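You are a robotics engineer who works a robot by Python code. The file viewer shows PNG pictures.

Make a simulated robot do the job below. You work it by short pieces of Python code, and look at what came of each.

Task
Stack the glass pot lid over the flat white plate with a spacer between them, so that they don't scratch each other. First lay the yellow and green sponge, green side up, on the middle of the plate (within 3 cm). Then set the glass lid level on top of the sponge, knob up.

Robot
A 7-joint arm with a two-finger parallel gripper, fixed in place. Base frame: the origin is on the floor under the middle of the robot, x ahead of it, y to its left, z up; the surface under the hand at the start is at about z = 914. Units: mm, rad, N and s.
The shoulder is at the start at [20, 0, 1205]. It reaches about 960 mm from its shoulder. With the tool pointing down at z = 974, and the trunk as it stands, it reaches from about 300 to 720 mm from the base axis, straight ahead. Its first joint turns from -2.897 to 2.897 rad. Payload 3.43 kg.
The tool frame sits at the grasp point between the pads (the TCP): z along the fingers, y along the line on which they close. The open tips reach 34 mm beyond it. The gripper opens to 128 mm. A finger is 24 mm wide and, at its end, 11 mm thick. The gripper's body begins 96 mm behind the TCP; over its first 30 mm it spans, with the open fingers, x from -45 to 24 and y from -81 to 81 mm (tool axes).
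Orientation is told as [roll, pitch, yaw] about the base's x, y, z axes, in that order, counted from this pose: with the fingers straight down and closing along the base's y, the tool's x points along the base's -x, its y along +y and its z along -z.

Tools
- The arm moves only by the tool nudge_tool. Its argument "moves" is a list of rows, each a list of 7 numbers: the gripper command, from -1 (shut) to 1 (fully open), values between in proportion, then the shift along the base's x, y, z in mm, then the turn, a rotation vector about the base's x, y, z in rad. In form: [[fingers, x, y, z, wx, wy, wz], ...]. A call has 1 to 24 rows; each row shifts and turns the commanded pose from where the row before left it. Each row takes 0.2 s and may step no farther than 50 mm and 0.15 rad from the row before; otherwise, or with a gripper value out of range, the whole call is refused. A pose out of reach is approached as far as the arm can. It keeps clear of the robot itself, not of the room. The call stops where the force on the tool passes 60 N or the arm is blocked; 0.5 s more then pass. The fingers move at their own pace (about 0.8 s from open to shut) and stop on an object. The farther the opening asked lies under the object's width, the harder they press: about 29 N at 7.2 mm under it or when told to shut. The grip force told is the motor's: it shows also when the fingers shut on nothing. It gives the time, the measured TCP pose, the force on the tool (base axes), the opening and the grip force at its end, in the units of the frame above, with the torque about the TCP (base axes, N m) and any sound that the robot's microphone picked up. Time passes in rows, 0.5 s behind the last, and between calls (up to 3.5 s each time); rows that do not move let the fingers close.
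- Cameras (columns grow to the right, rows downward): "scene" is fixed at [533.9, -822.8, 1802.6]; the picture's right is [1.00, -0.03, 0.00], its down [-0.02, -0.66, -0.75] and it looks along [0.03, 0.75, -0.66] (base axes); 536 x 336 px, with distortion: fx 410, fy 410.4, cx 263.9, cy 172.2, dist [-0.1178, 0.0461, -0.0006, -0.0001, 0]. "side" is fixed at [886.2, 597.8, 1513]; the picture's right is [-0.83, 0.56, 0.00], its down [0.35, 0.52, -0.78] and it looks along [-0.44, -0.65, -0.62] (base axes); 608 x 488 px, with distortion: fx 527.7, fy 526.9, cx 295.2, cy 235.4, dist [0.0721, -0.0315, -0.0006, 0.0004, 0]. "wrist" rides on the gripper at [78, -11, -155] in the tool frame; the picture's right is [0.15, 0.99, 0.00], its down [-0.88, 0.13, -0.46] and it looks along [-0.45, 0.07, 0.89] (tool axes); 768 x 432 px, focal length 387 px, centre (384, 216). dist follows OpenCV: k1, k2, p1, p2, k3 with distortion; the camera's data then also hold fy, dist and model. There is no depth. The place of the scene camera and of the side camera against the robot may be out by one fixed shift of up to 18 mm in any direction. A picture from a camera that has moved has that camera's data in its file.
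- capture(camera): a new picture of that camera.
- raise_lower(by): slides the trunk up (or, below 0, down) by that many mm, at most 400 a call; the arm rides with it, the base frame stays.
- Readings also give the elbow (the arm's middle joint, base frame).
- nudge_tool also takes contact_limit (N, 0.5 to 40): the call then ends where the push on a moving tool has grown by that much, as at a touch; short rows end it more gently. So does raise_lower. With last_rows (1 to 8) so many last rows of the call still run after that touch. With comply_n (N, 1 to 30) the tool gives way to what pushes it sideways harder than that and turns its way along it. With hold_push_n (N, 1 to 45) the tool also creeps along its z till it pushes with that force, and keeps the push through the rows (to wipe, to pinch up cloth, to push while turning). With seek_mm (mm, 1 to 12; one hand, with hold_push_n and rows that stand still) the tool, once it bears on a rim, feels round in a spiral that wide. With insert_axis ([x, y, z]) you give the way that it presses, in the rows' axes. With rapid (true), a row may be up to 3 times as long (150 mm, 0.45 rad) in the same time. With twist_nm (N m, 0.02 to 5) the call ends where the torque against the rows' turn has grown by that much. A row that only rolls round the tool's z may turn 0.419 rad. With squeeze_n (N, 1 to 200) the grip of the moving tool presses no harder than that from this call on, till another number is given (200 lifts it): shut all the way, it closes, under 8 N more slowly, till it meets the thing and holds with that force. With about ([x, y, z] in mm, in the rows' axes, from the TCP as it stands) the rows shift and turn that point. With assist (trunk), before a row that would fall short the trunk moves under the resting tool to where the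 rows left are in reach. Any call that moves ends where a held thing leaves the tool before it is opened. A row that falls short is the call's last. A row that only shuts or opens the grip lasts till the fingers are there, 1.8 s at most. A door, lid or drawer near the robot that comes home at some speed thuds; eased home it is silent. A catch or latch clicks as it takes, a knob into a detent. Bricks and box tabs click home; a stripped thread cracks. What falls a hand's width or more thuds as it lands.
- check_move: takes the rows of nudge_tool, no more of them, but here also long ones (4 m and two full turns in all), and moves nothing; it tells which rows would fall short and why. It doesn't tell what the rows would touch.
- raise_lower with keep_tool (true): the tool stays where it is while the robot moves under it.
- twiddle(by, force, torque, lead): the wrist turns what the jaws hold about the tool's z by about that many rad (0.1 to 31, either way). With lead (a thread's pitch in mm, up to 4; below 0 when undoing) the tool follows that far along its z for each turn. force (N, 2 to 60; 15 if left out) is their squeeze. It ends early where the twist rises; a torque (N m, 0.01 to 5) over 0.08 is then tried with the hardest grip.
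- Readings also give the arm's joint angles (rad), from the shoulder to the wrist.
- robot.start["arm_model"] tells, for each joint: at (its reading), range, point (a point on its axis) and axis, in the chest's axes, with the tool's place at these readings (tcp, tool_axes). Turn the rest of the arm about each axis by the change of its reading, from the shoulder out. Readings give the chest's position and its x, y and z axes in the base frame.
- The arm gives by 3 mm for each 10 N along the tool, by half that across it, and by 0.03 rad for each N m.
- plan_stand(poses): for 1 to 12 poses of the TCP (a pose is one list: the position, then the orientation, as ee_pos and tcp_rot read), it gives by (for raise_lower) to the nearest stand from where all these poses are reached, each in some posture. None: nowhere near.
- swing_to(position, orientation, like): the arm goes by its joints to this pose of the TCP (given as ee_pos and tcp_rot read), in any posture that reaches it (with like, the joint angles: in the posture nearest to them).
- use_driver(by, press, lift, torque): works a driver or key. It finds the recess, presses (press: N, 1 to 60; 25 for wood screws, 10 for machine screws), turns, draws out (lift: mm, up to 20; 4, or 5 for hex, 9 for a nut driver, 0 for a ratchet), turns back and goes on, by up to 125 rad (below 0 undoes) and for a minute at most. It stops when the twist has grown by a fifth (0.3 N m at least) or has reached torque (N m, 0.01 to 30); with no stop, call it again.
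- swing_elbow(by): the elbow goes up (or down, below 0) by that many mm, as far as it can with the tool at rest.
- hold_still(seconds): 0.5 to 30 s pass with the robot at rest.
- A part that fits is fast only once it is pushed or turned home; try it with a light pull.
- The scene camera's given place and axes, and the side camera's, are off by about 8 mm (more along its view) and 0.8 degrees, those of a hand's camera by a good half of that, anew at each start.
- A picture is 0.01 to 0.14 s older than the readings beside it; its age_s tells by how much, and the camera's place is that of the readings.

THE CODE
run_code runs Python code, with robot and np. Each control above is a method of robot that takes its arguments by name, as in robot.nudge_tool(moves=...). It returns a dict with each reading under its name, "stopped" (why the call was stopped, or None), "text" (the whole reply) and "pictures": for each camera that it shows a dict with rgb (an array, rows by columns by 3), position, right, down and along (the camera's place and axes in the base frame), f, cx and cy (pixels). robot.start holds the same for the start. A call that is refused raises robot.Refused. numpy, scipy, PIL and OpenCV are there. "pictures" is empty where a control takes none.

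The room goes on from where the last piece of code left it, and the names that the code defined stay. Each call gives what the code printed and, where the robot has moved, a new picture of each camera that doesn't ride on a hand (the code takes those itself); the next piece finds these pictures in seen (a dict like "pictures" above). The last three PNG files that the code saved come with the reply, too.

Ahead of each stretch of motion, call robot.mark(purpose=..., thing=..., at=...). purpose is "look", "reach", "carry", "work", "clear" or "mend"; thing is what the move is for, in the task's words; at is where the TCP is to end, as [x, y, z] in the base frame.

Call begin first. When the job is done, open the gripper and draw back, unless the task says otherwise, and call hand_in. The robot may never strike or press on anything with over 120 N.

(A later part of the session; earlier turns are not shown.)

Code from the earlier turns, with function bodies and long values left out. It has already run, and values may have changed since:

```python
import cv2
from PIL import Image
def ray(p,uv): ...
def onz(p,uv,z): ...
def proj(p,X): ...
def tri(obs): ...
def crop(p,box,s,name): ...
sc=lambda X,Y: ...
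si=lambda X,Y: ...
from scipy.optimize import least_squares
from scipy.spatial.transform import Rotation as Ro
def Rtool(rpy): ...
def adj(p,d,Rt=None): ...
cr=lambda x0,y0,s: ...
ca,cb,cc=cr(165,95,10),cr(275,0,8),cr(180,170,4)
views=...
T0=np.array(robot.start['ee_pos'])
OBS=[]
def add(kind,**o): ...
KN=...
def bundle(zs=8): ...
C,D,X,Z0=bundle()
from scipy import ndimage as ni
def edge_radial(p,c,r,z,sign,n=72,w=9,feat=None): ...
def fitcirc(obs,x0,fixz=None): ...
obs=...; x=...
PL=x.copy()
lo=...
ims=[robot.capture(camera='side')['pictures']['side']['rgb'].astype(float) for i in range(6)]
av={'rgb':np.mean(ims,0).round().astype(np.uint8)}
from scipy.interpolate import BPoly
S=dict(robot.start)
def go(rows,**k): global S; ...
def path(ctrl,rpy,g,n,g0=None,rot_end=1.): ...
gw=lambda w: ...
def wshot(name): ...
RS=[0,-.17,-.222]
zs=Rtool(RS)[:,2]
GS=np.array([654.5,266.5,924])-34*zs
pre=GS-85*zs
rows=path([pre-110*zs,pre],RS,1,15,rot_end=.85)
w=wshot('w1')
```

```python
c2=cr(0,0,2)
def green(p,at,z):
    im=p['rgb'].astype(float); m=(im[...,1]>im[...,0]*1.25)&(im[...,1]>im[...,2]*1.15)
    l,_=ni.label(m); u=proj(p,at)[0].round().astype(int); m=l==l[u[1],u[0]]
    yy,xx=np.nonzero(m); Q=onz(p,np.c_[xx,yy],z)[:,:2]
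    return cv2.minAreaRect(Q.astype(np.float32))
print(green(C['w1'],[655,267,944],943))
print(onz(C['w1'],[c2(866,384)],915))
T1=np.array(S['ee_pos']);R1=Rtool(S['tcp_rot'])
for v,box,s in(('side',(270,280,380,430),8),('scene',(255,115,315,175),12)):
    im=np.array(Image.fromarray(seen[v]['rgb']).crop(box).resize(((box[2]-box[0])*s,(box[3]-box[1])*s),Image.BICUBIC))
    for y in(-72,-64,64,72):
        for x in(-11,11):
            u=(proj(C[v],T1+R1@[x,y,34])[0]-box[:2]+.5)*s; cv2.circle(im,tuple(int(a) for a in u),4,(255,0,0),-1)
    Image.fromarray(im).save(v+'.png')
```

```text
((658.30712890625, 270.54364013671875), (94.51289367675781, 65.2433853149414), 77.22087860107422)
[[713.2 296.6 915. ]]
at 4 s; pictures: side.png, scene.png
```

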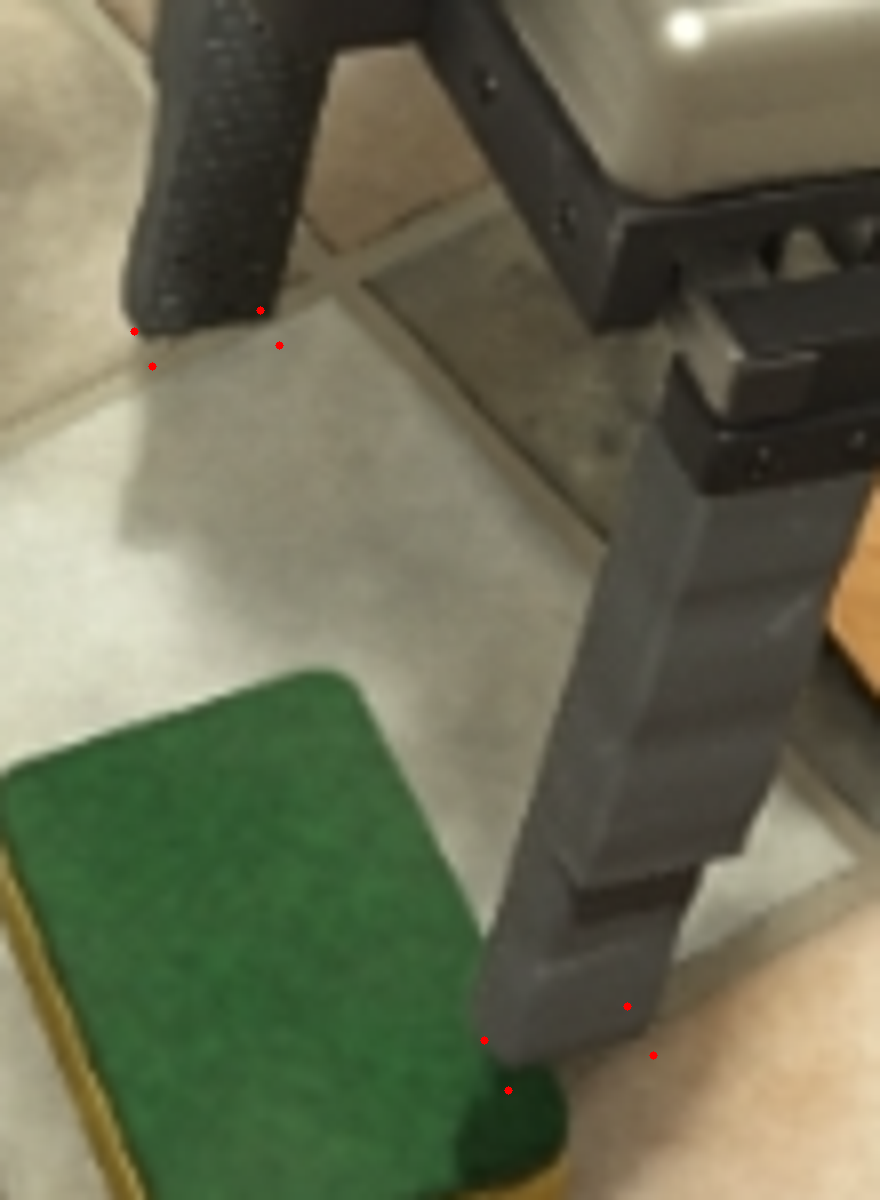

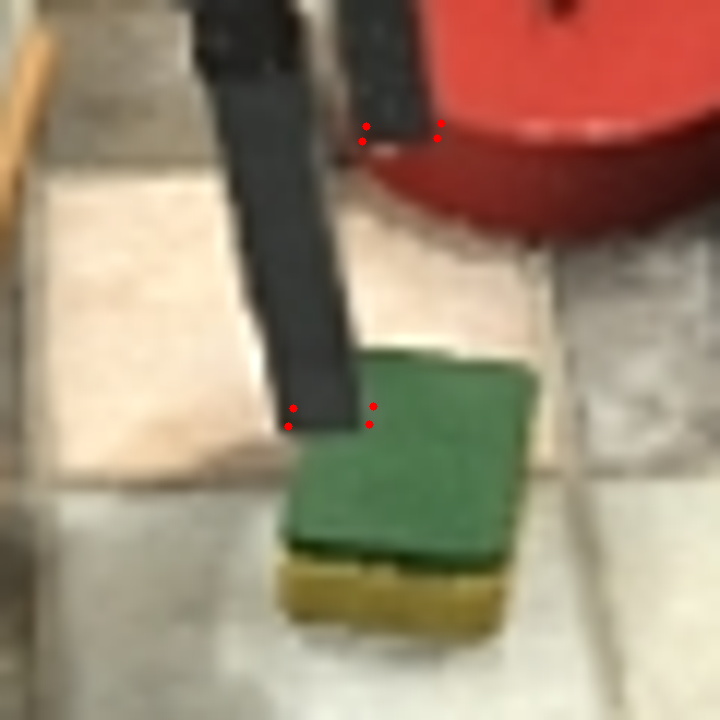

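```python
cs,cn=cr(270,280,8),cr(255,115,12)
OBS[4][1]['w1']=c2(866,384)
KN=KN[:4]+[('side',T1+R1@[0,-64,34],cs(205,330)),('side',T1+R1@[0,72,34],cs(574,1054)),
 ('scene',T1+R1@[0,-72,34],cn(322,432)),('scene',T1+R1@[0,64,34],cn(394,145)),
 ('w1',T1+R1@[0,-64,34],c2(533,322)),('w1',T1+R1@[0,64,34],c2(1030,389))]
add('free',w1=c2(1423,466),scene=sc(558,115))
# sponge top centre as a common point
add('free',w1=tuple(proj(C['w1'],[658.3,270.5,943])[0]),side=tuple(proj(C['side'],[654.6,266.6,943])[0]),scene=tuple(proj(C['scene'],[654.3,266,943])[0]))
C,D,X,Z0=bundle(); print(X)
for v,Xk,uv in KN: print(v,proj(C[v],Xk)[0]-uv)
for v in('w1','side','scene'): print(green(C[v],[655,267,944],X[-1,2]))
pw1=[c2(*q) for q in [(0,207),(60,177),(135,168),(220,185),(300,216),(380,264),(435,312),(502,460),(490,515),(440,565),(390,581),(125,521),(60,474),(5,412)]]
pw0=[cc(*q) for q in [(695,560),(740,478),(830,408),(985,370),(1120,395),(1210,455),(1258,560)]]
plobs=[('scene',obs[0][1]),('side',obs[1][1]),('w1',pw1),('w0',pw0)]
print(fitcirc([(C[v],u) for v,u in plobs],PL))
for v,u in plobs: print(v,fitcirc([(C[v],u)],PL,fixz=Z0+20))
```

```text
cost 30.375824523833145 z 914.4150972812831 +- 1.111408531984674
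scene [ -6.1 -13.    9.2] [0.84, -0.08, -0.2]
side [-1.4 -8.2  3. ] [0.0, 0.19, 0.12]
wrist [-1.6 -4.8  3. ] [-0.1, -0.5, 0.03]
[[ 648.4 -179.2  960.5]
 [ 548.4  -23.4  914.1]
 [ 547.9  135.8  914.3]
 [ 550.3  297.1  914.4]
 [ 709.9  297.3  915.3]
 [ 866.   139.1  914.3]
 [ 706.4 -182.1  914.7]
 [ 394.7  -23.4  914.4]
 [ 395.6  136.1  914.2]
 [ 548.3 -339.3  914.3]
 [ 706.2 -338.9  914.3]
 [ 510.4  273.3  922.2]
 [ 720.3  482.6  969.3]
 [ 656.4  270.8  942.8]]
scene [ 0.3 -0.4]
scene [-0.   0.6]
side [0.4 0.8]
side [-1.1 -0.1]
side [1.2 1.1]
side [ 0.4 -1.4]
scene [ 0.2 -0. ]
scene [0.1 0.2]
w1 [1.9 1.2]
w1 [-2.5  0.6]
((656.4059448242188, 271.1473083496094), (94.39701080322266, 65.33999633789062), 77.2914810180664)
((656.658203125, 270.0992126464844), (95.31668853759766, 63.966064453125), 77.3891372680664)
((655.8208618164062, 269.04876708984375), (92.7427978515625, 59.191551208496094), 76.61298370361328)
(array([698.9,  50.3, 934.3,  99.5]), np.float64(0.31751016431584844))
scene (array([698.5,  50.3, 934.1,  99.4]), np.float64(0.3399706775920066))
side (array([699.2,  50.4, 934.9,  99.4]), np.float64(0.16998676169939841))
w1 (array([699.7,  50.5, 934.9,  99.7]), np.float64(0.32750571620567115))
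w0 (array([695.9,  50.4, 934.9,  98.3]), np.float64(0.3051422109759159))
at 4 s; pictures: none, as the robot has not moved
```

```python
SP=np.array([656.4,270.5]); PC=np.array([699.,50.3])
GS=np.array([SP[0]+1.5,SP[1]-.3,923])-34*zs
robot.mark(purpose='reach',thing='yellow and green sponge',at=GS.tolist())
go(path([GS],RS,1,7))
if not S['stopped']:
    go([[-1,0,0,0,0,0,0]],squeeze_n=7)
TG=np.array(S['ee_pos'])
w=wshot('w2'); crop(w,(0,0,768,432),2,'w.png')
```

```text
clock: 5.3
ee_pos: [653.4, 271.1, 957.5]
tcp_rot: [-0.002, -0.173, -0.224]
force: [0.7, 0.2, 0.0]
wrist_torque: [0.0, 0.0, 0.02]
grip_width: 127.8
finger_force: 0.1
joint angles: [-0.394, 1.07, 0.103, 1.019, -0.248, 0.932, 0.796]
elbow: [325.8, 129.7, 1343.2]
joints allow a turn about the tool's z of: [2.618, -4.189]
trunk travel left (down, up): [-268.0, 56.0]
chest position: [1.3, 0.1, 1204.4]
chest axes: [[1.0, 0.0, 0.0], [0.0, 1.0, 0.0], [0.0, 0.0, 1.0]]
clock: 8.8
ee_pos: [653.4, 271.0, 957.7]
tcp_rot: [-0.002, -0.173, -0.224]
force: [0.0, -0.5, 0.4]
mean force: [0.14, 0.05, 0.06]
wrist_torque: [0.02, 0.04, 0.01]
grip_width: 83.7
finger_force: 4.3
joint angles: [-0.394, 1.07, 0.103, 1.021, -0.248, 0.932, 0.796]
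elbow: [325.8, 129.7, 1343.2]
joints allow a turn about the tool's z of: [2.618, -4.189]
trunk travel left (down, up): [-268.0, 56.0]
chest position: [1.3, 0.1, 1204.4]
chest axes: [[1.0, 0.0, 0.0], [0.0, 1.0, 0.0], [0.0, 0.0, 1.0]]
at 9 s; pictures: scene, side, w.png
```

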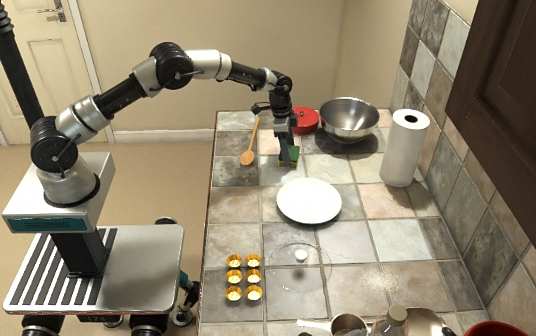

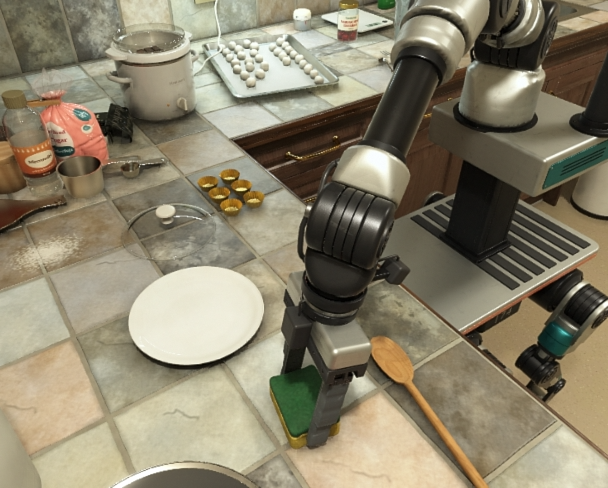

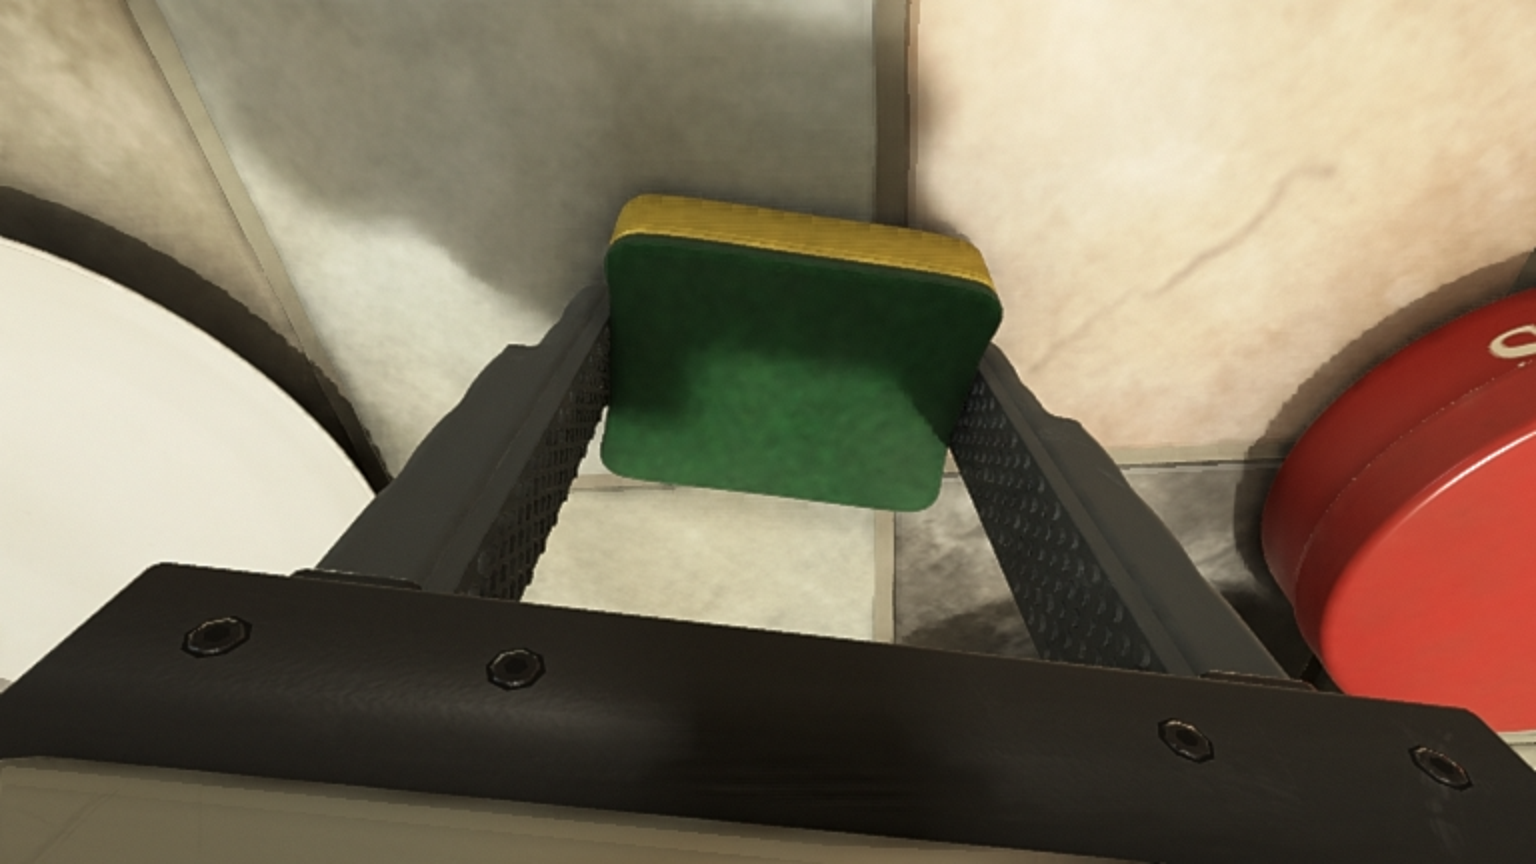

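```python
tgt=np.r_[PC-(SP-TG[:2]),TG[2]+22]
robot.mark(purpose='carry',thing='yellow and green sponge',at=[tgt[0],tgt[1],TG[2]+7])
g=gw(82)
go(path([TG+[0,0,95],tgt+[0,0,75],tgt],RS,g,13))
w=wshot('w3'); crop(w,(0,0,768,432),2,'w.png')
print(green(w,[*PC,965],943+S['ee_pos'][2]-TG[2]),green(C['w2'],[*SP,943],943))
```

```text
clock: 11.9
ee_pos: [696.9, 50.7, 978.9]
tcp_rot: [-0.003, -0.167, -0.222]
force: [-0.1, -0.4, -0.1]
wrist_torque: [-0.01, 0.03, 0.01]
grip_width: 83.6
finger_force: 4.2
joint angles: [-0.01, 0.986, 0.162, 1.127, -0.244, 0.89, 0.452]
elbow: [338.3, 5.6, 1372.7]
joints allow a turn about the tool's z of: [3.142, -3.84]
trunk travel left (down, up): [-268.0, 56.0]
chest position: [1.4, 0.1, 1204.3]
chest axes: [[1.0, 0.0, -0.0001], [0.0, 1.0, 0.0], [0.0001, 0.0, 1.0]]
((694.6360473632812, 50.03960037231445), (85.33892822265625, 66.5014877319336), 77.57270812988281) ((654.671142578125, 270.8564147949219), (86.27113342285156, 66.97766876220703), 77.76557159423828)
at 12 s; pictures: scene, side, w.png
```

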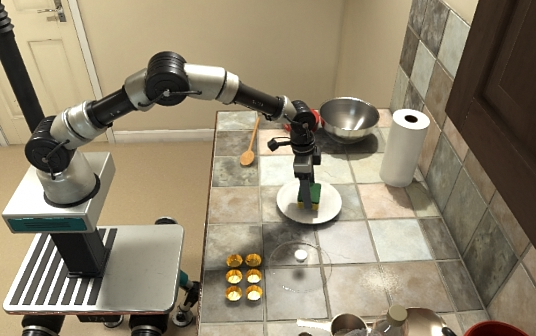

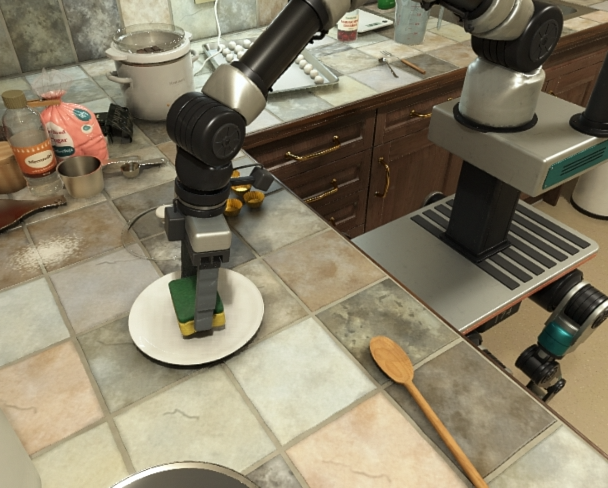

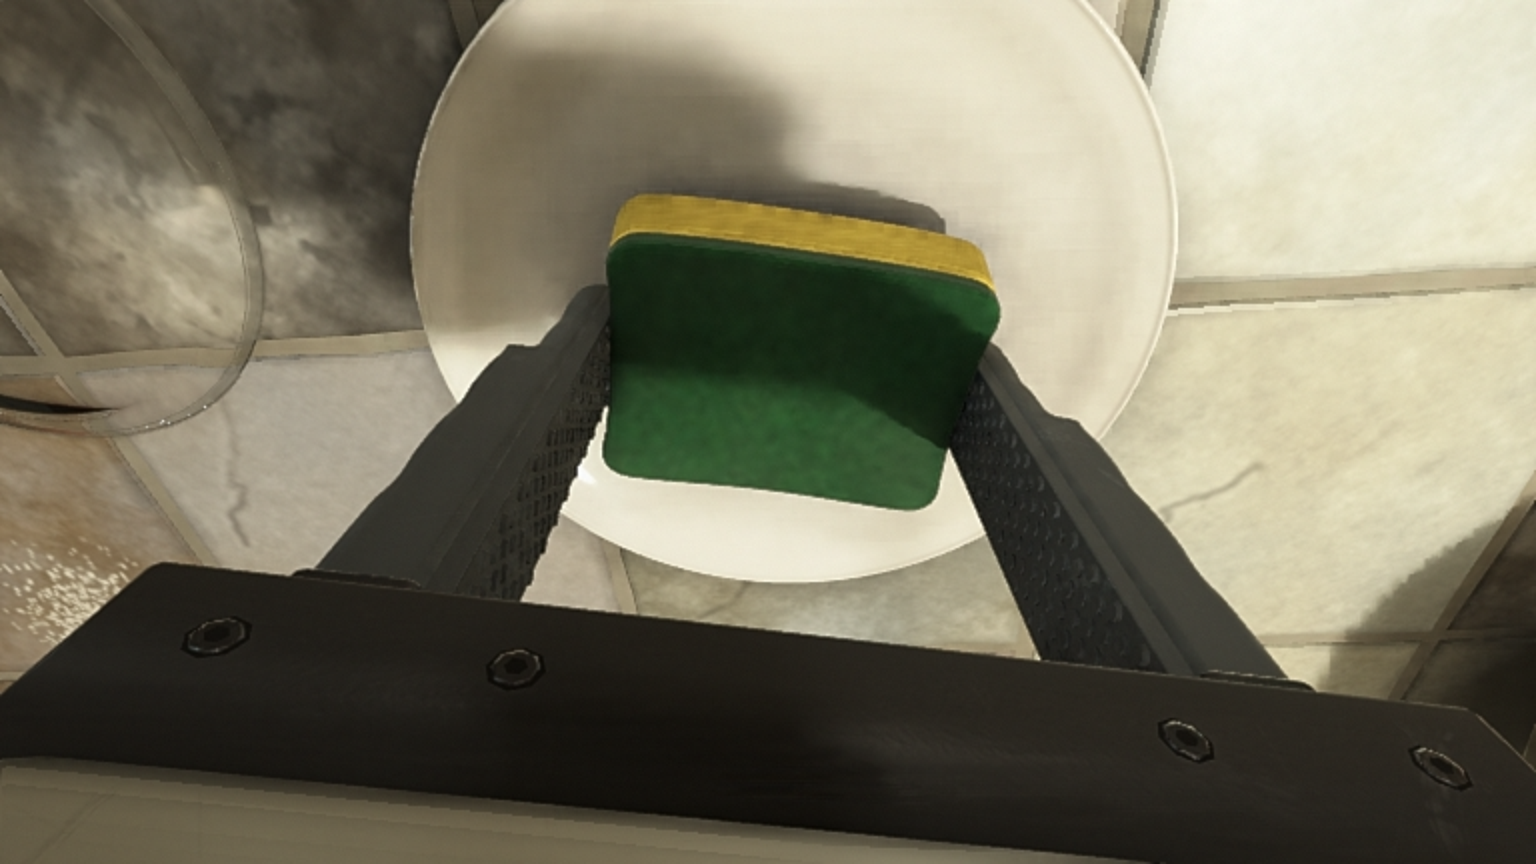

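```python
pw3=[c2(*q) for q in [(500,2),(443,85),(410,220),(425,330),(457,403),(565,519),(660,564),(790,582),(900,569),(985,535),(1102,440),(1160,335),(1179,225),(1150,100),(1088,2)]]
print(fitcirc([(C['w3'],pw3)],PL,fixz=934.4))
go([[g,.5,0,-4,0,0,0],[g,.5,0,-4,0,0,0]]+[[g,0,0,-2,0,0,0]]*6,contact_limit=2)
w=wshot('w4'); crop(w,(0,0,768,432),2,'w.png')
crop(robot.capture(camera='side')['pictures']['side'],(115,240,285,380),7,'a.png')
```

```text
(array([696.8,  49.6, 934.9,  98.5]), np.float64(0.20922505162754135))
clock: 14.1
ee_pos: [696.9, 51.2, 964.0]
tcp_rot: [0.005, -0.165, -0.222]
force: [-0.6, -0.8, 0.5]
wrist_torque: [-0.01, -0.03, 0.0]
grip_width: 83.7
finger_force: 4.7
joint angles: [-0.005, 1.012, 0.162, 1.126, -0.239, 0.864, 0.447]
elbow: [344.0, 10.3, 1365.5]
joints allow a turn about the tool's z of: [3.142, -3.84]
trunk travel left (down, up): [-268.0, 56.0]
chest position: [1.2, 0.1, 1204.3]
chest axes: [[1.0, 0.0, 0.0001], [0.0, 1.0, 0.0], [-0.0001, 0.0, 1.0]]
stopped in row 8: the force on the tool changed by as much as was asked; the commanded pose now lies on the row's line, as far along as the tool got
at 14 s; pictures: scene, side, w.png, a.png
```

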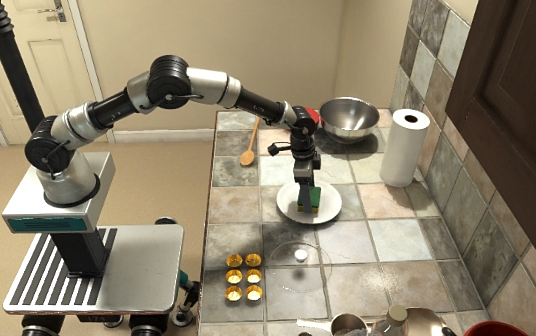

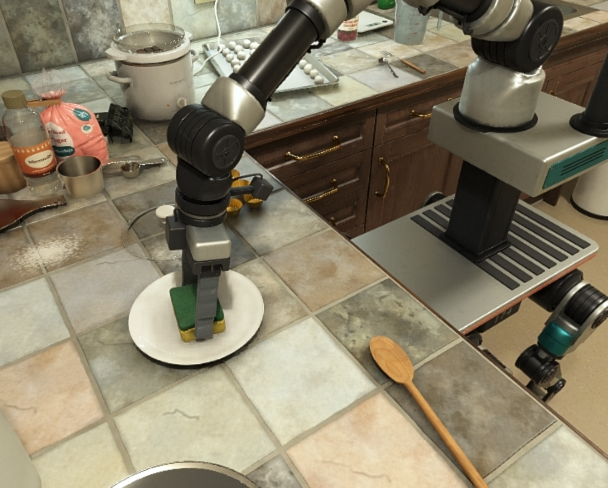

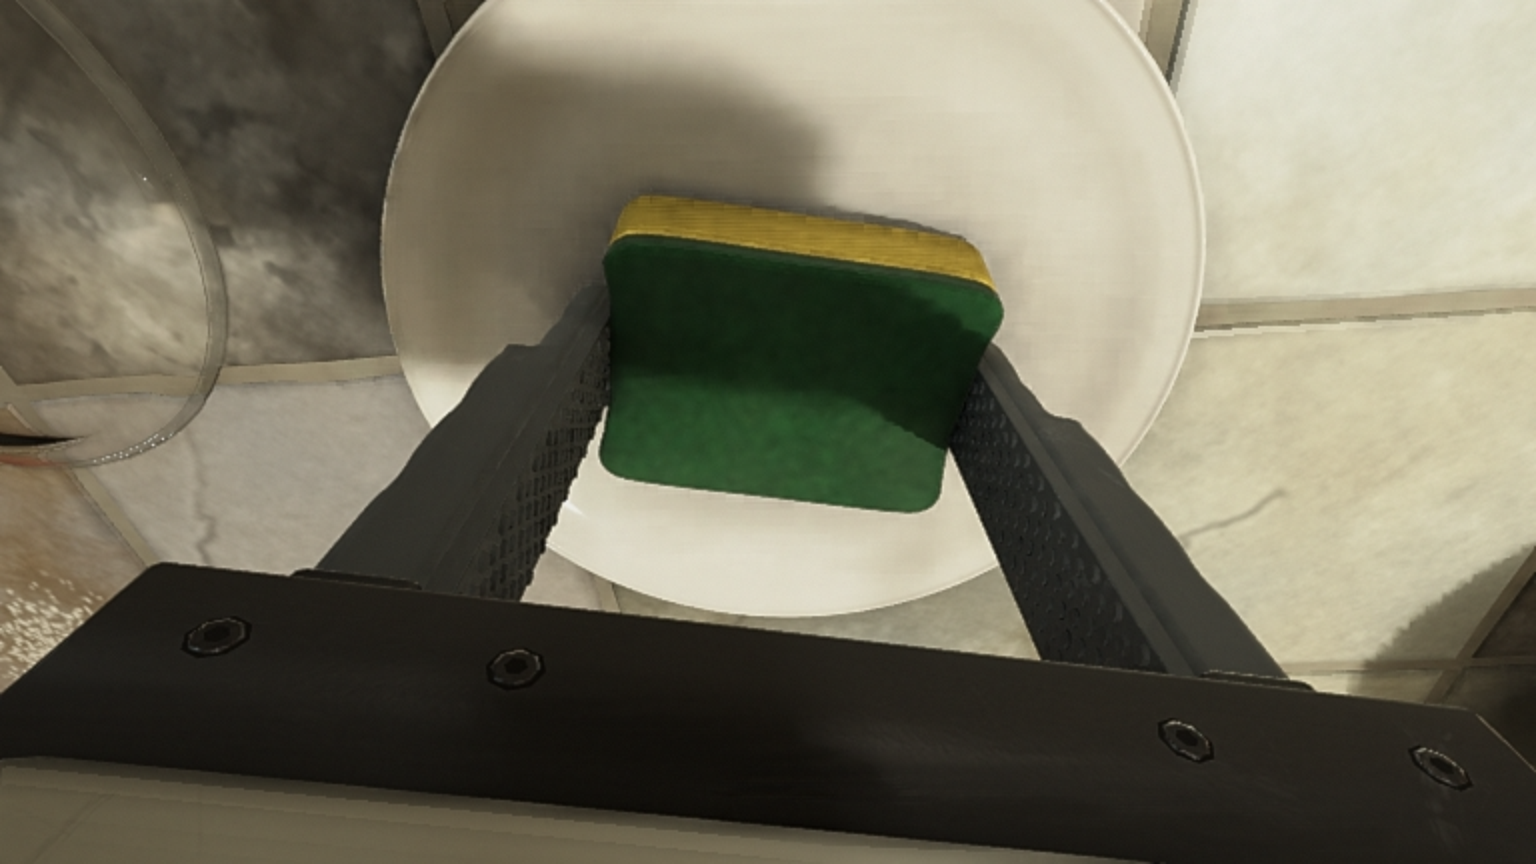

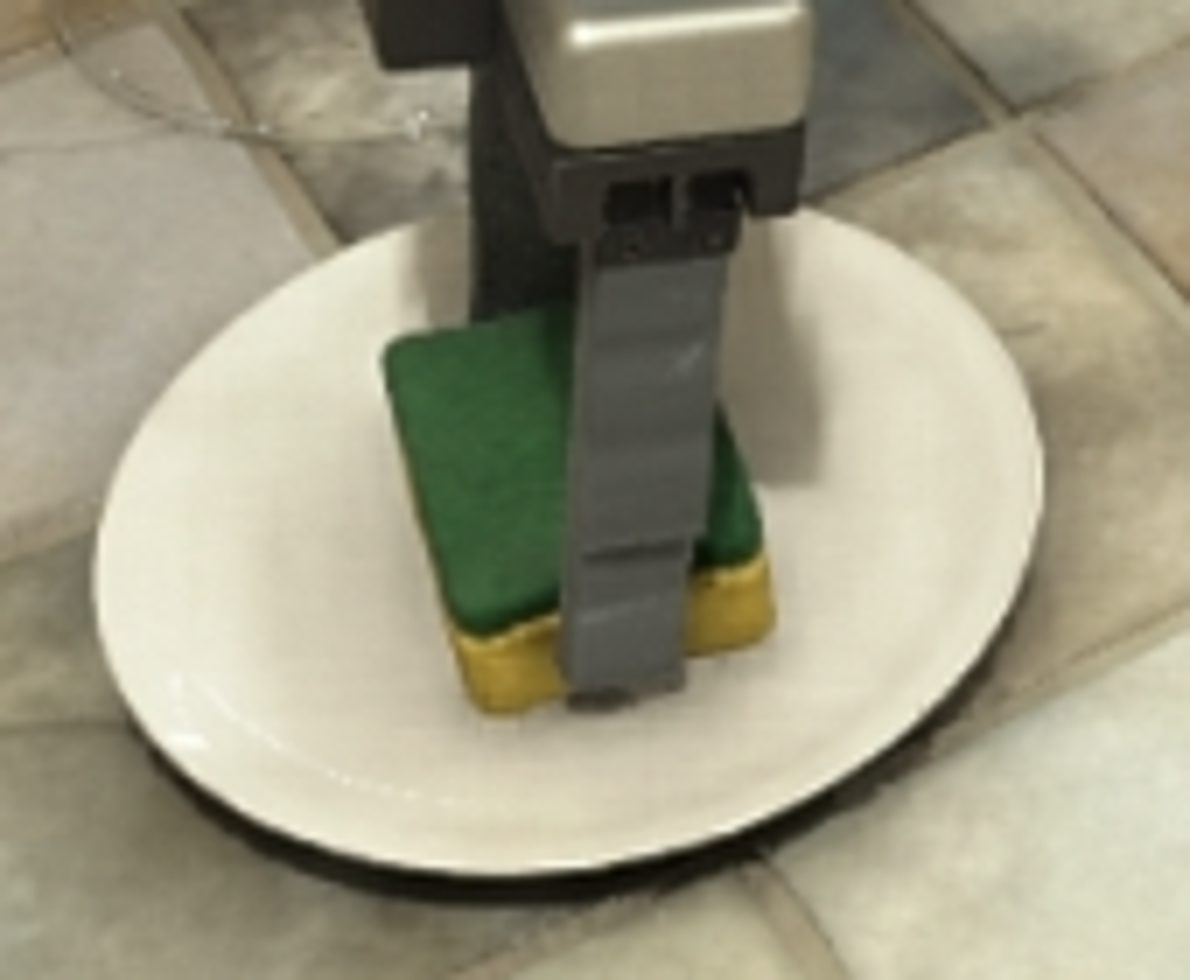

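```python
T=np.array(S['ee_pos'])
robot.mark(purpose='clear',thing='yellow and green sponge',at=(T+[0,0,55]).tolist())
go([[gw(98),0,0,0,0,0,0],[gw(110),0,0,0,0,0,0]]+path([T+[0,0,55]],RS,gw(110),4),squeeze_n=200)
w=wshot('w5'); crop(w,(0,0,768,432),2,'a.png')
print(green(w,[*PC,950],949))
KB=np.array([648.4,-179.2,957]); GL=KB+(11.5-34)*zs
pre=GL-48*zs; T=np.array(S['ee_pos'])
robot.mark(purpose='reach',thing='glass pot lid',at=GL.tolist())
go(path([T+[0,-40,35],pre+[0,20,40],pre],RS,gw(66),10,g0=gw(110)))
w=wshot('w6'); crop(w,(0,0,768,432),2,'w.png')
```

```text
clock: 16.1
ee_pos: [696.6, 52.0, 1018.2]
tcp_rot: [-0.003, -0.17, -0.22]
force: [0.6, -0.1, -0.9]
wrist_torque: [0.01, 0.05, 0.01]
grip_width: 109.8
finger_force: 0.0
joint angles: [-0.01, 0.935, 0.164, 1.105, -0.23, 0.956, 0.438]
elbow: [330.5, 6.0, 1392.1]
joints allow a turn about the tool's z of: [2.967, -3.84]
trunk travel left (down, up): [-268.0, 56.0]
chest position: [1.3, 0.1, 1204.3]
chest axes: [[1.0, 0.0, 0.0], [0.0, 1.0, 0.0], [0.0, 0.0, 1.0]]
((698.9609375, 50.622772216796875), (93.52204895019531, 64.6920394897461), 77.54456329345703)
clock: 18.7
ee_pos: [636.7, -177.7, 1026.3]
tcp_rot: [0.004, -0.173, -0.22]
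force: [0.9, -0.6, 0.6]
wrist_torque: [-0.03, 0.0, -0.02]
grip_width: 67.6
finger_force: 0.2
joint angles: [0.4, 0.808, 0.187, 1.33, -0.161, 0.848, 0.033]
elbow: [286.1, -104.9, 1426.8]
joints allow a turn about the tool's z of: [3.491, -3.491]
trunk travel left (down, up): [-268.0, 56.0]
chest position: [1.3, 0.1, 1204.4]
chest axes: [[1.0, 0.0, 0.0], [0.0, 1.0, 0.0], [0.0, 0.0, 1.0]]
at 19 s; pictures: scene, side, a.png, w.png
```

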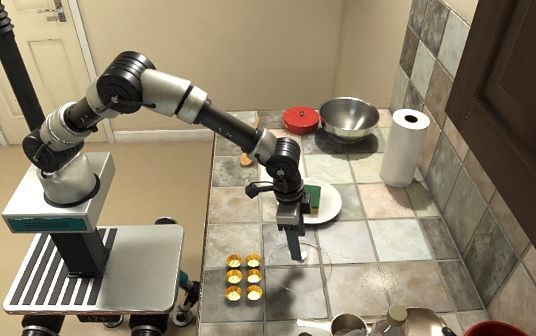

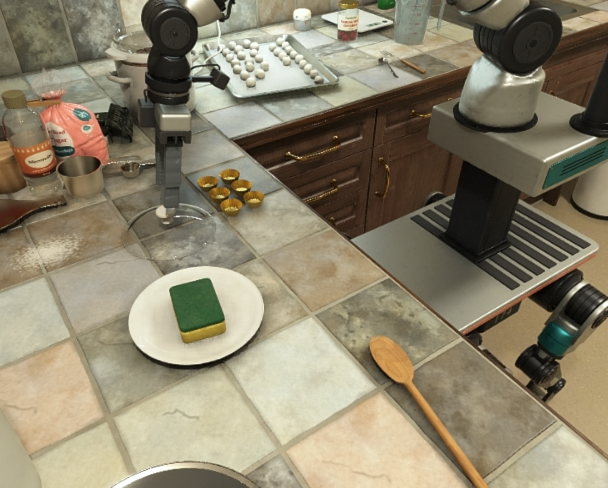

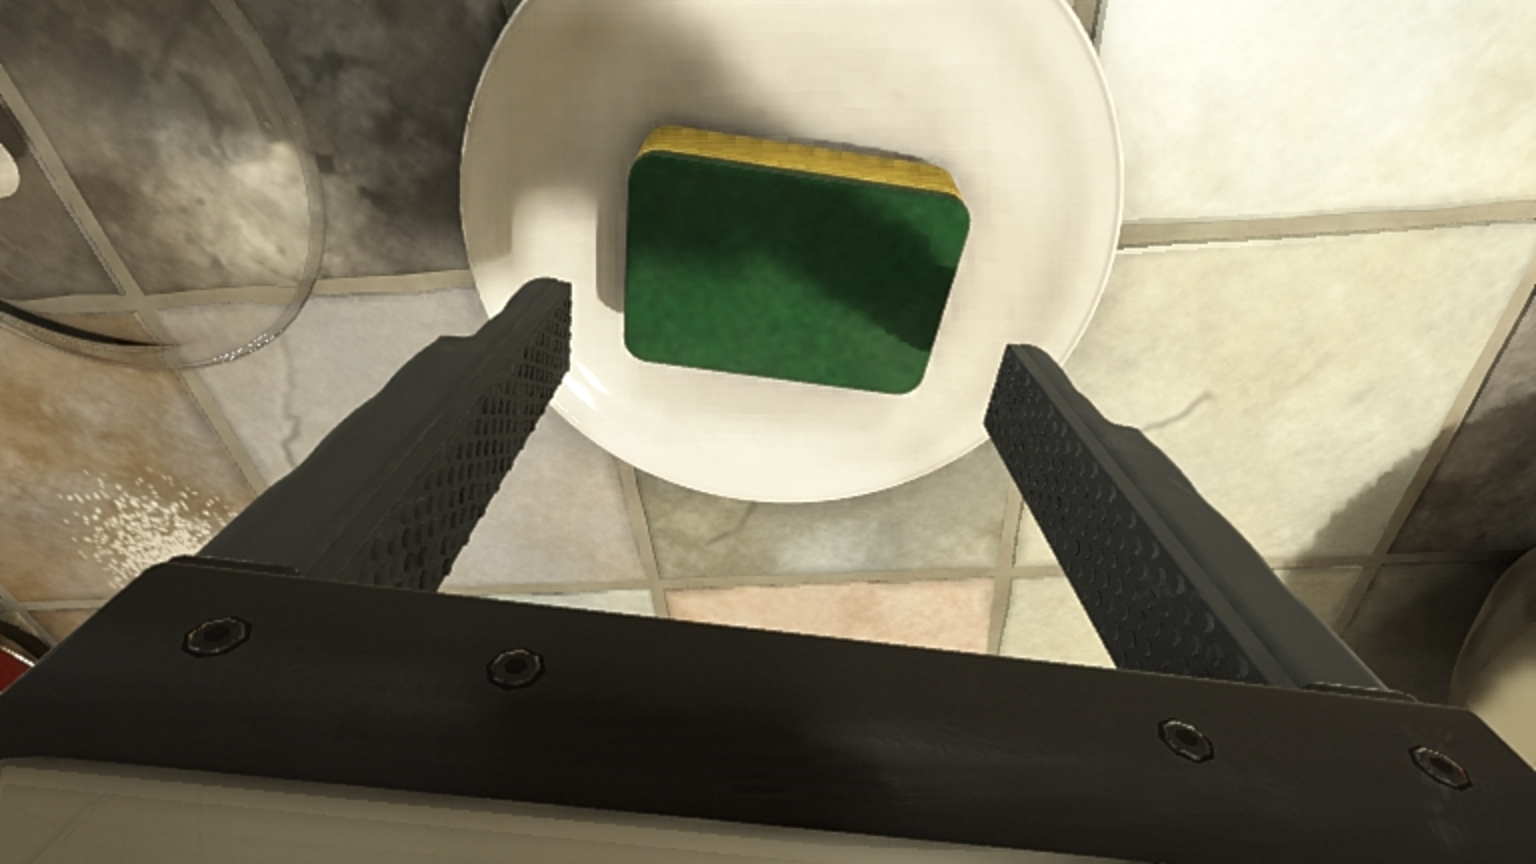

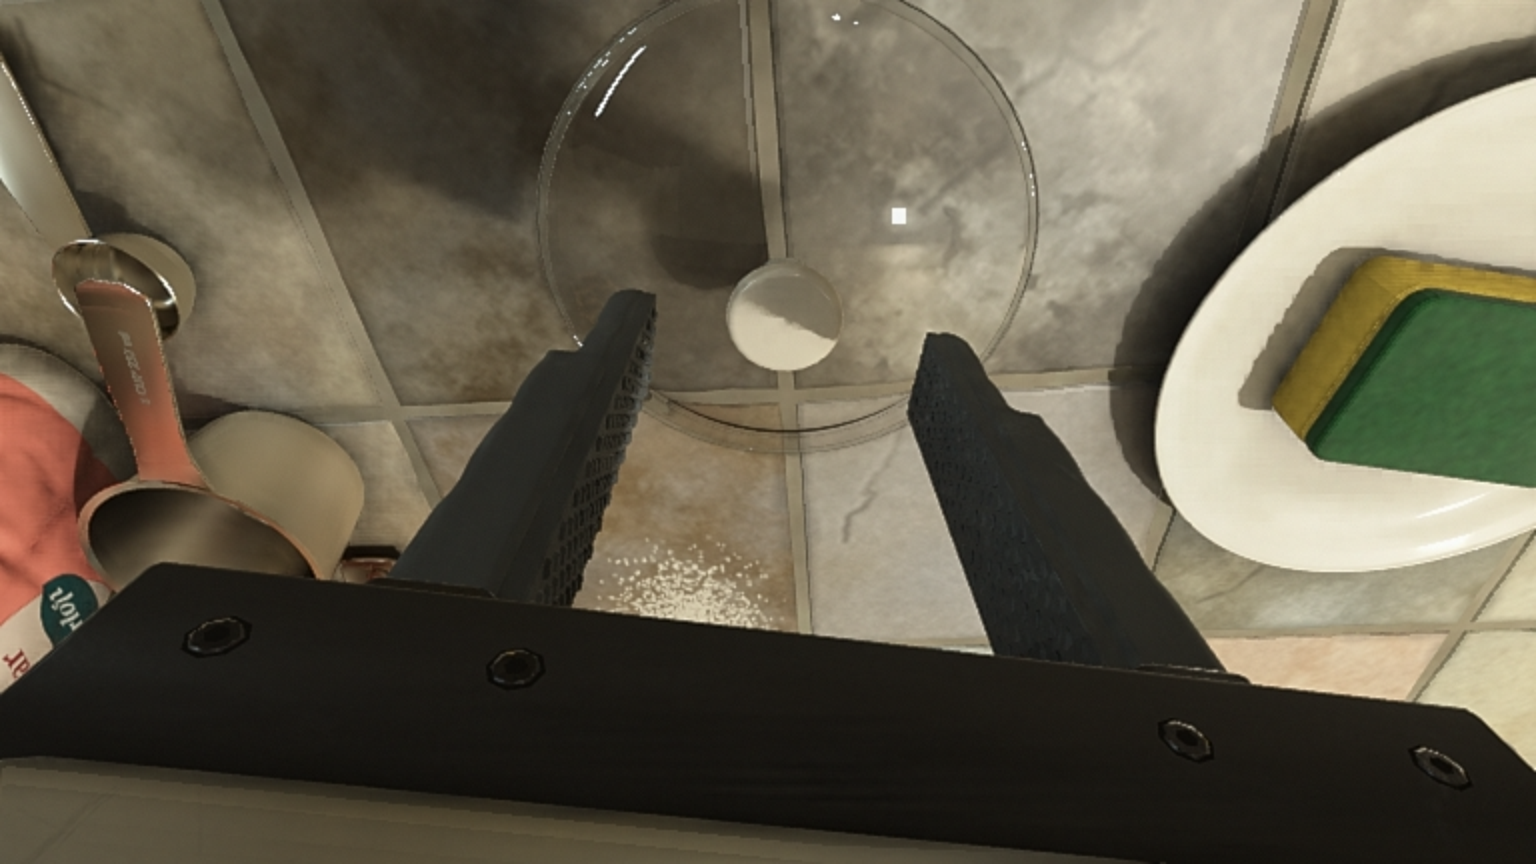

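```python
kp=[c2(*q) for q in [(726,315),(742,352),(783,371),(825,357),(843,318),(828,280),(745,277)]]
print(fitcirc([(C['w6'],kp)],[648,-179,958,17],fixz=957.5))
print(tri([(C['w6'],c2(784,318)),(C['side'],si(302,203)),(C['scene'],sc(555,823))]))
lp=[c2(*q) for q in [(668,2),(590,65),(548,140),(537,220),(550,295),(577,348),(680,432),(790,453),(880,439),(985,365),(1025,290),(1039,210),(1020,120),(970,48),(908,3)]]
print(fitcirc([(C['w6'],lp)],[648,-179,918,85],fixz=918))
print(onz(C['w6'],c2(787,394),914.4),onz(C['w5'],c2(138,303),914.4))
q=dict(C['side']);q['rgb']=seen['side']['rgb'];print(green(q,[*PC,949],949))
```

```text
(array([ 649.4, -179.5,  956. ,   17.9]), np.float64(0.27644330725949473))
(array([ 648.1, -179.2,  960.4]), [0.9, 0.5, 0.7])
(array([ 648.6, -179.5,  918.1,   84.5]), np.float64(0.2419454348427621))
[[ 706.  -182.3  914.4]] [[ 708.5 -181.3  914.4]]
((699.140625, 50.41300582885742), (96.00968933105469, 62.68097686767578), 77.45008850097656)
at 19 s; pictures: none, as the robot has not moved
```

```python
KB=np.array([648.8,-179.4,957]); GL=KB+(12-34)*zs
robot.mark(purpose='reach',thing='glass pot lid',at=GL.tolist())
go(path([GL],RS,gw(54),6,g0=gw(66)))
if not S['stopped']:
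    go([[-1,0,0,0,0,0,0]],squeeze_n=25)
TL=np.array(S['ee_pos']); RL=list(S['tcp_rot'])
w=wshot('w7'); crop(w,(0,0,768,432),2,'w.png')
crop(robot.capture(camera='side')['pictures']['side'],(110,160,230,270),9,'a.png')
```

```text
clock: 20.3
ee_pos: [645.7, -178.4, 978.9]
tcp_rot: [-0.005, -0.168, -0.223]
force: [0.0, -0.2, -0.7]
wrist_torque: [0.01, 0.0, 0.02]
grip_width: 54.3
finger_force: 0.1
joint angles: [0.377, 0.899, 0.164, 1.304, -0.175, 0.782, 0.051]
elbow: [304.9, -107.0, 1402.4]
joints allow a turn about the tool's z of: [3.491, -3.491]
trunk travel left (down, up): [-268.0, 56.0]
chest position: [1.4, 0.1, 1204.4]
chest axes: [[1.0, 0.0, -0.0001], [0.0, 1.0, 0.0], [0.0001, 0.0, 1.0]]
clock: 22.1
ee_pos: [645.7, -178.4, 979.0]
tcp_rot: [-0.006, -0.171, -0.221]
force: [0.7, 0.4, -1.0]
mean force: [0.1, -0.05, -0.03]
wrist_torque: [0.03, -0.02, 0.02]
grip_width: 0.0
finger_force: 5.2
joint angles: [0.377, 0.899, 0.164, 1.304, -0.175, 0.782, 0.051]
elbow: [304.9, -107.0, 1402.4]
joints allow a turn about the tool's z of: [3.491, -3.491]
trunk travel left (down, up): [-268.0, 56.0]
chest position: [1.3, 0.1, 1204.3]
chest axes: [[1.0, 0.0, 0.0], [0.0, 1.0, 0.0], [0.0, 0.0, 1.0]]
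at 22 s; pictures: scene, side, w.png, a.png
```

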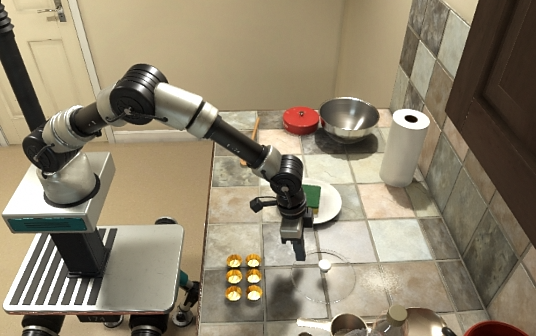

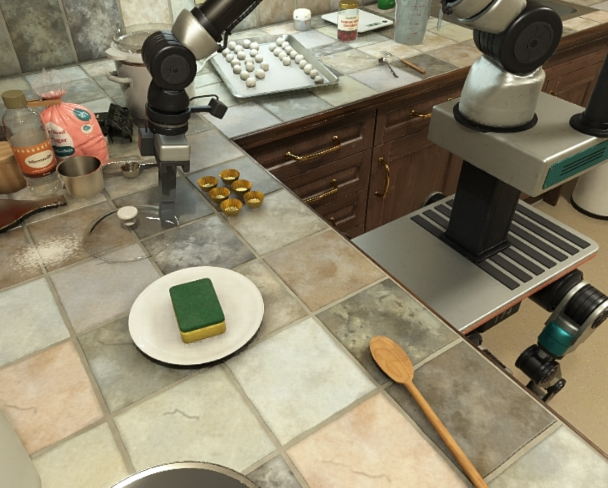

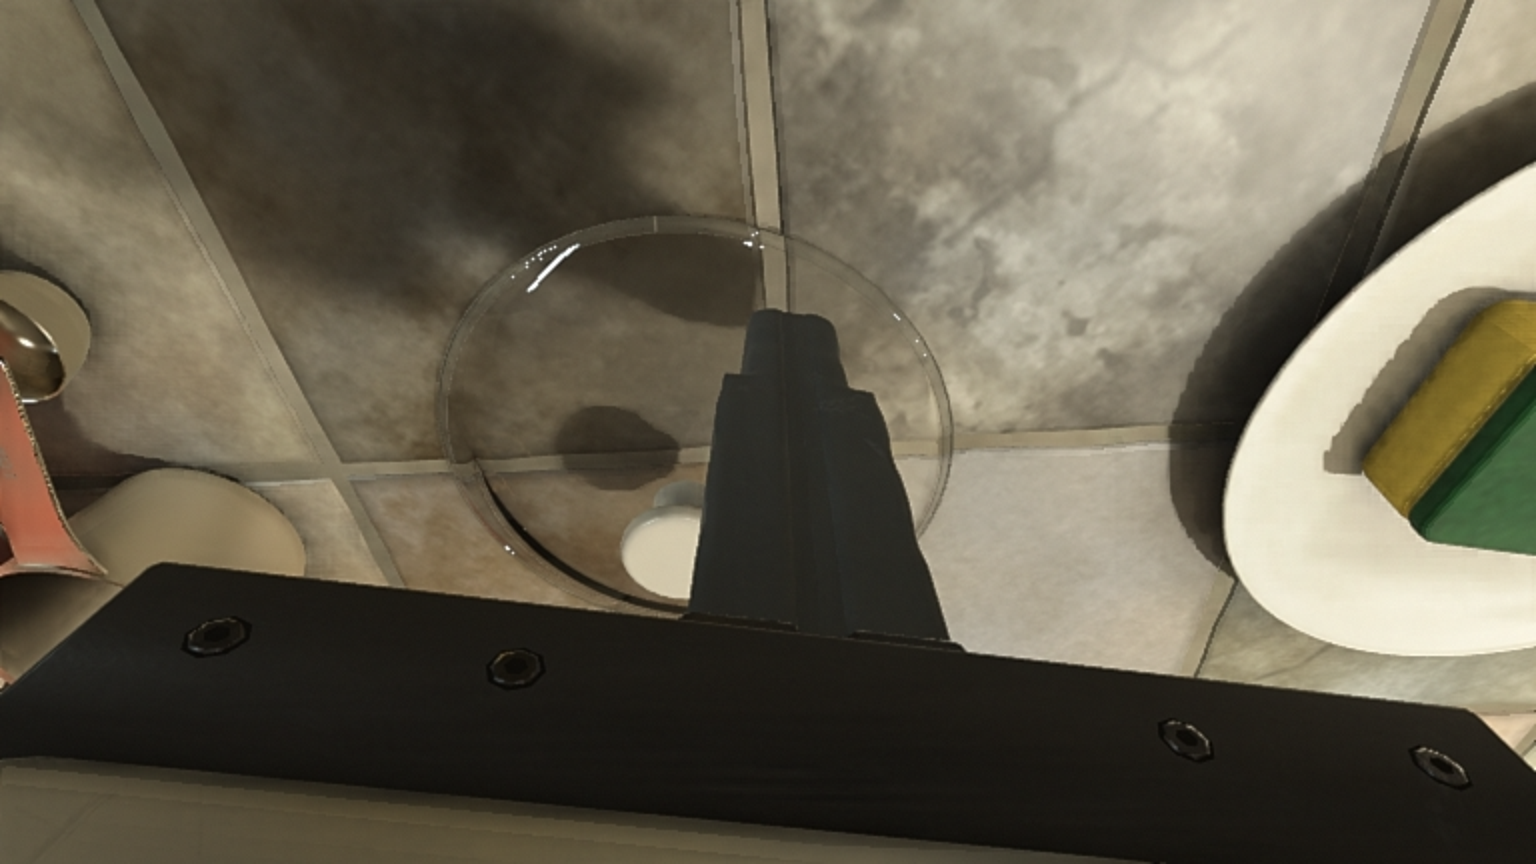

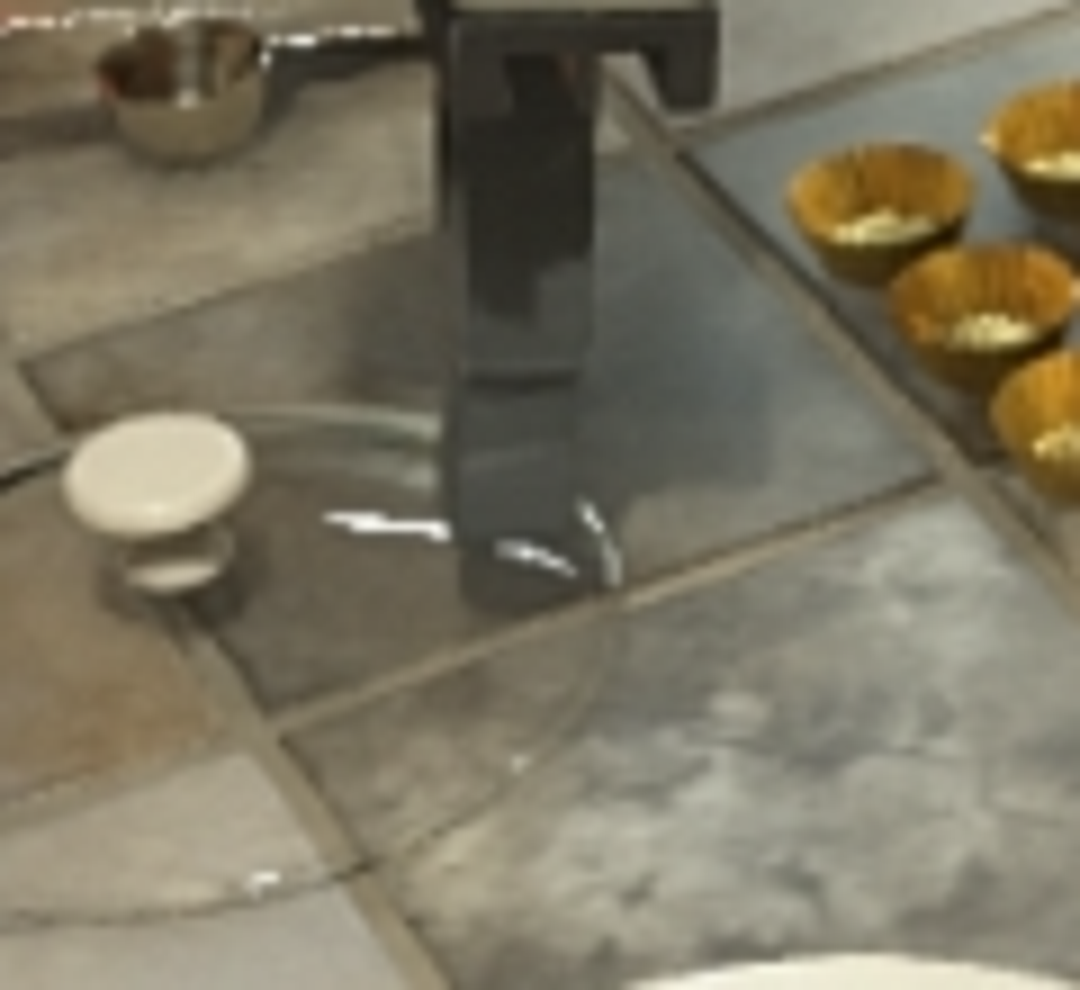

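```python
def fresh(v,n=4):
    q=dict(C[v]); q['rgb']=np.mean([robot.capture(camera=v)['pictures'][v]['rgb'].astype(float) for i in range(n)],0).round().astype(np.uint8); return q
lp=[c2(*q) for q in [(670,214),(580,228),(500,270),(450,335),(436,410),(455,490),(510,555),(780,228),(860,272),(925,340),(954,430),(935,515)]]
print(fitcirc([(C['w7'],lp)],[710,-200,918,85],fixz=918))
print(tri([(C['side'],cr(110,160,9)(157,468)),(C['scene'],(325,264))]))
R7=Rtool(RL)
for v,box,s in(('side',(80,170,200,275),10),('scene',(275,230,365,315),12)):
    q=fresh(v)
    im=np.array(Image.fromarray(q['rgb']).crop(box).resize(((box[2]-box[0])*s,(box[3]-box[1])*s),Image.BICUBIC))
    for y in(-9,9):
        for x in(-11,11):
            u=(proj(C[v],TL+R7@[x,y,34])[0]-box[:2]+.5)*s; cv2.circle(im,tuple(int(a) for a in u),3,(255,0,0),-1)
    for a in np.linspace(0,6.28,24):
        u=(proj(C[v],KB+[17.5*np.cos(a),17.5*np.sin(a),0])[0]-box[:2]+.5)*s; cv2.circle(im,tuple(int(a) for a in u),2,(0,255,0),-1)
    Image.fromarray(im).save(v+'.png')
w=wshot('w8'); crop(w,(200,90,500,330),4,'w.png')
```

```text
(array([ 704.8, -213. ,  918. ,   84.6]), np.float64(0.15891425167170325))
(array([ 706.7, -212.3,  960.8]), [0.5, 0.5])
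at 22 s; pictures: side.png, scene.png, w.png
```

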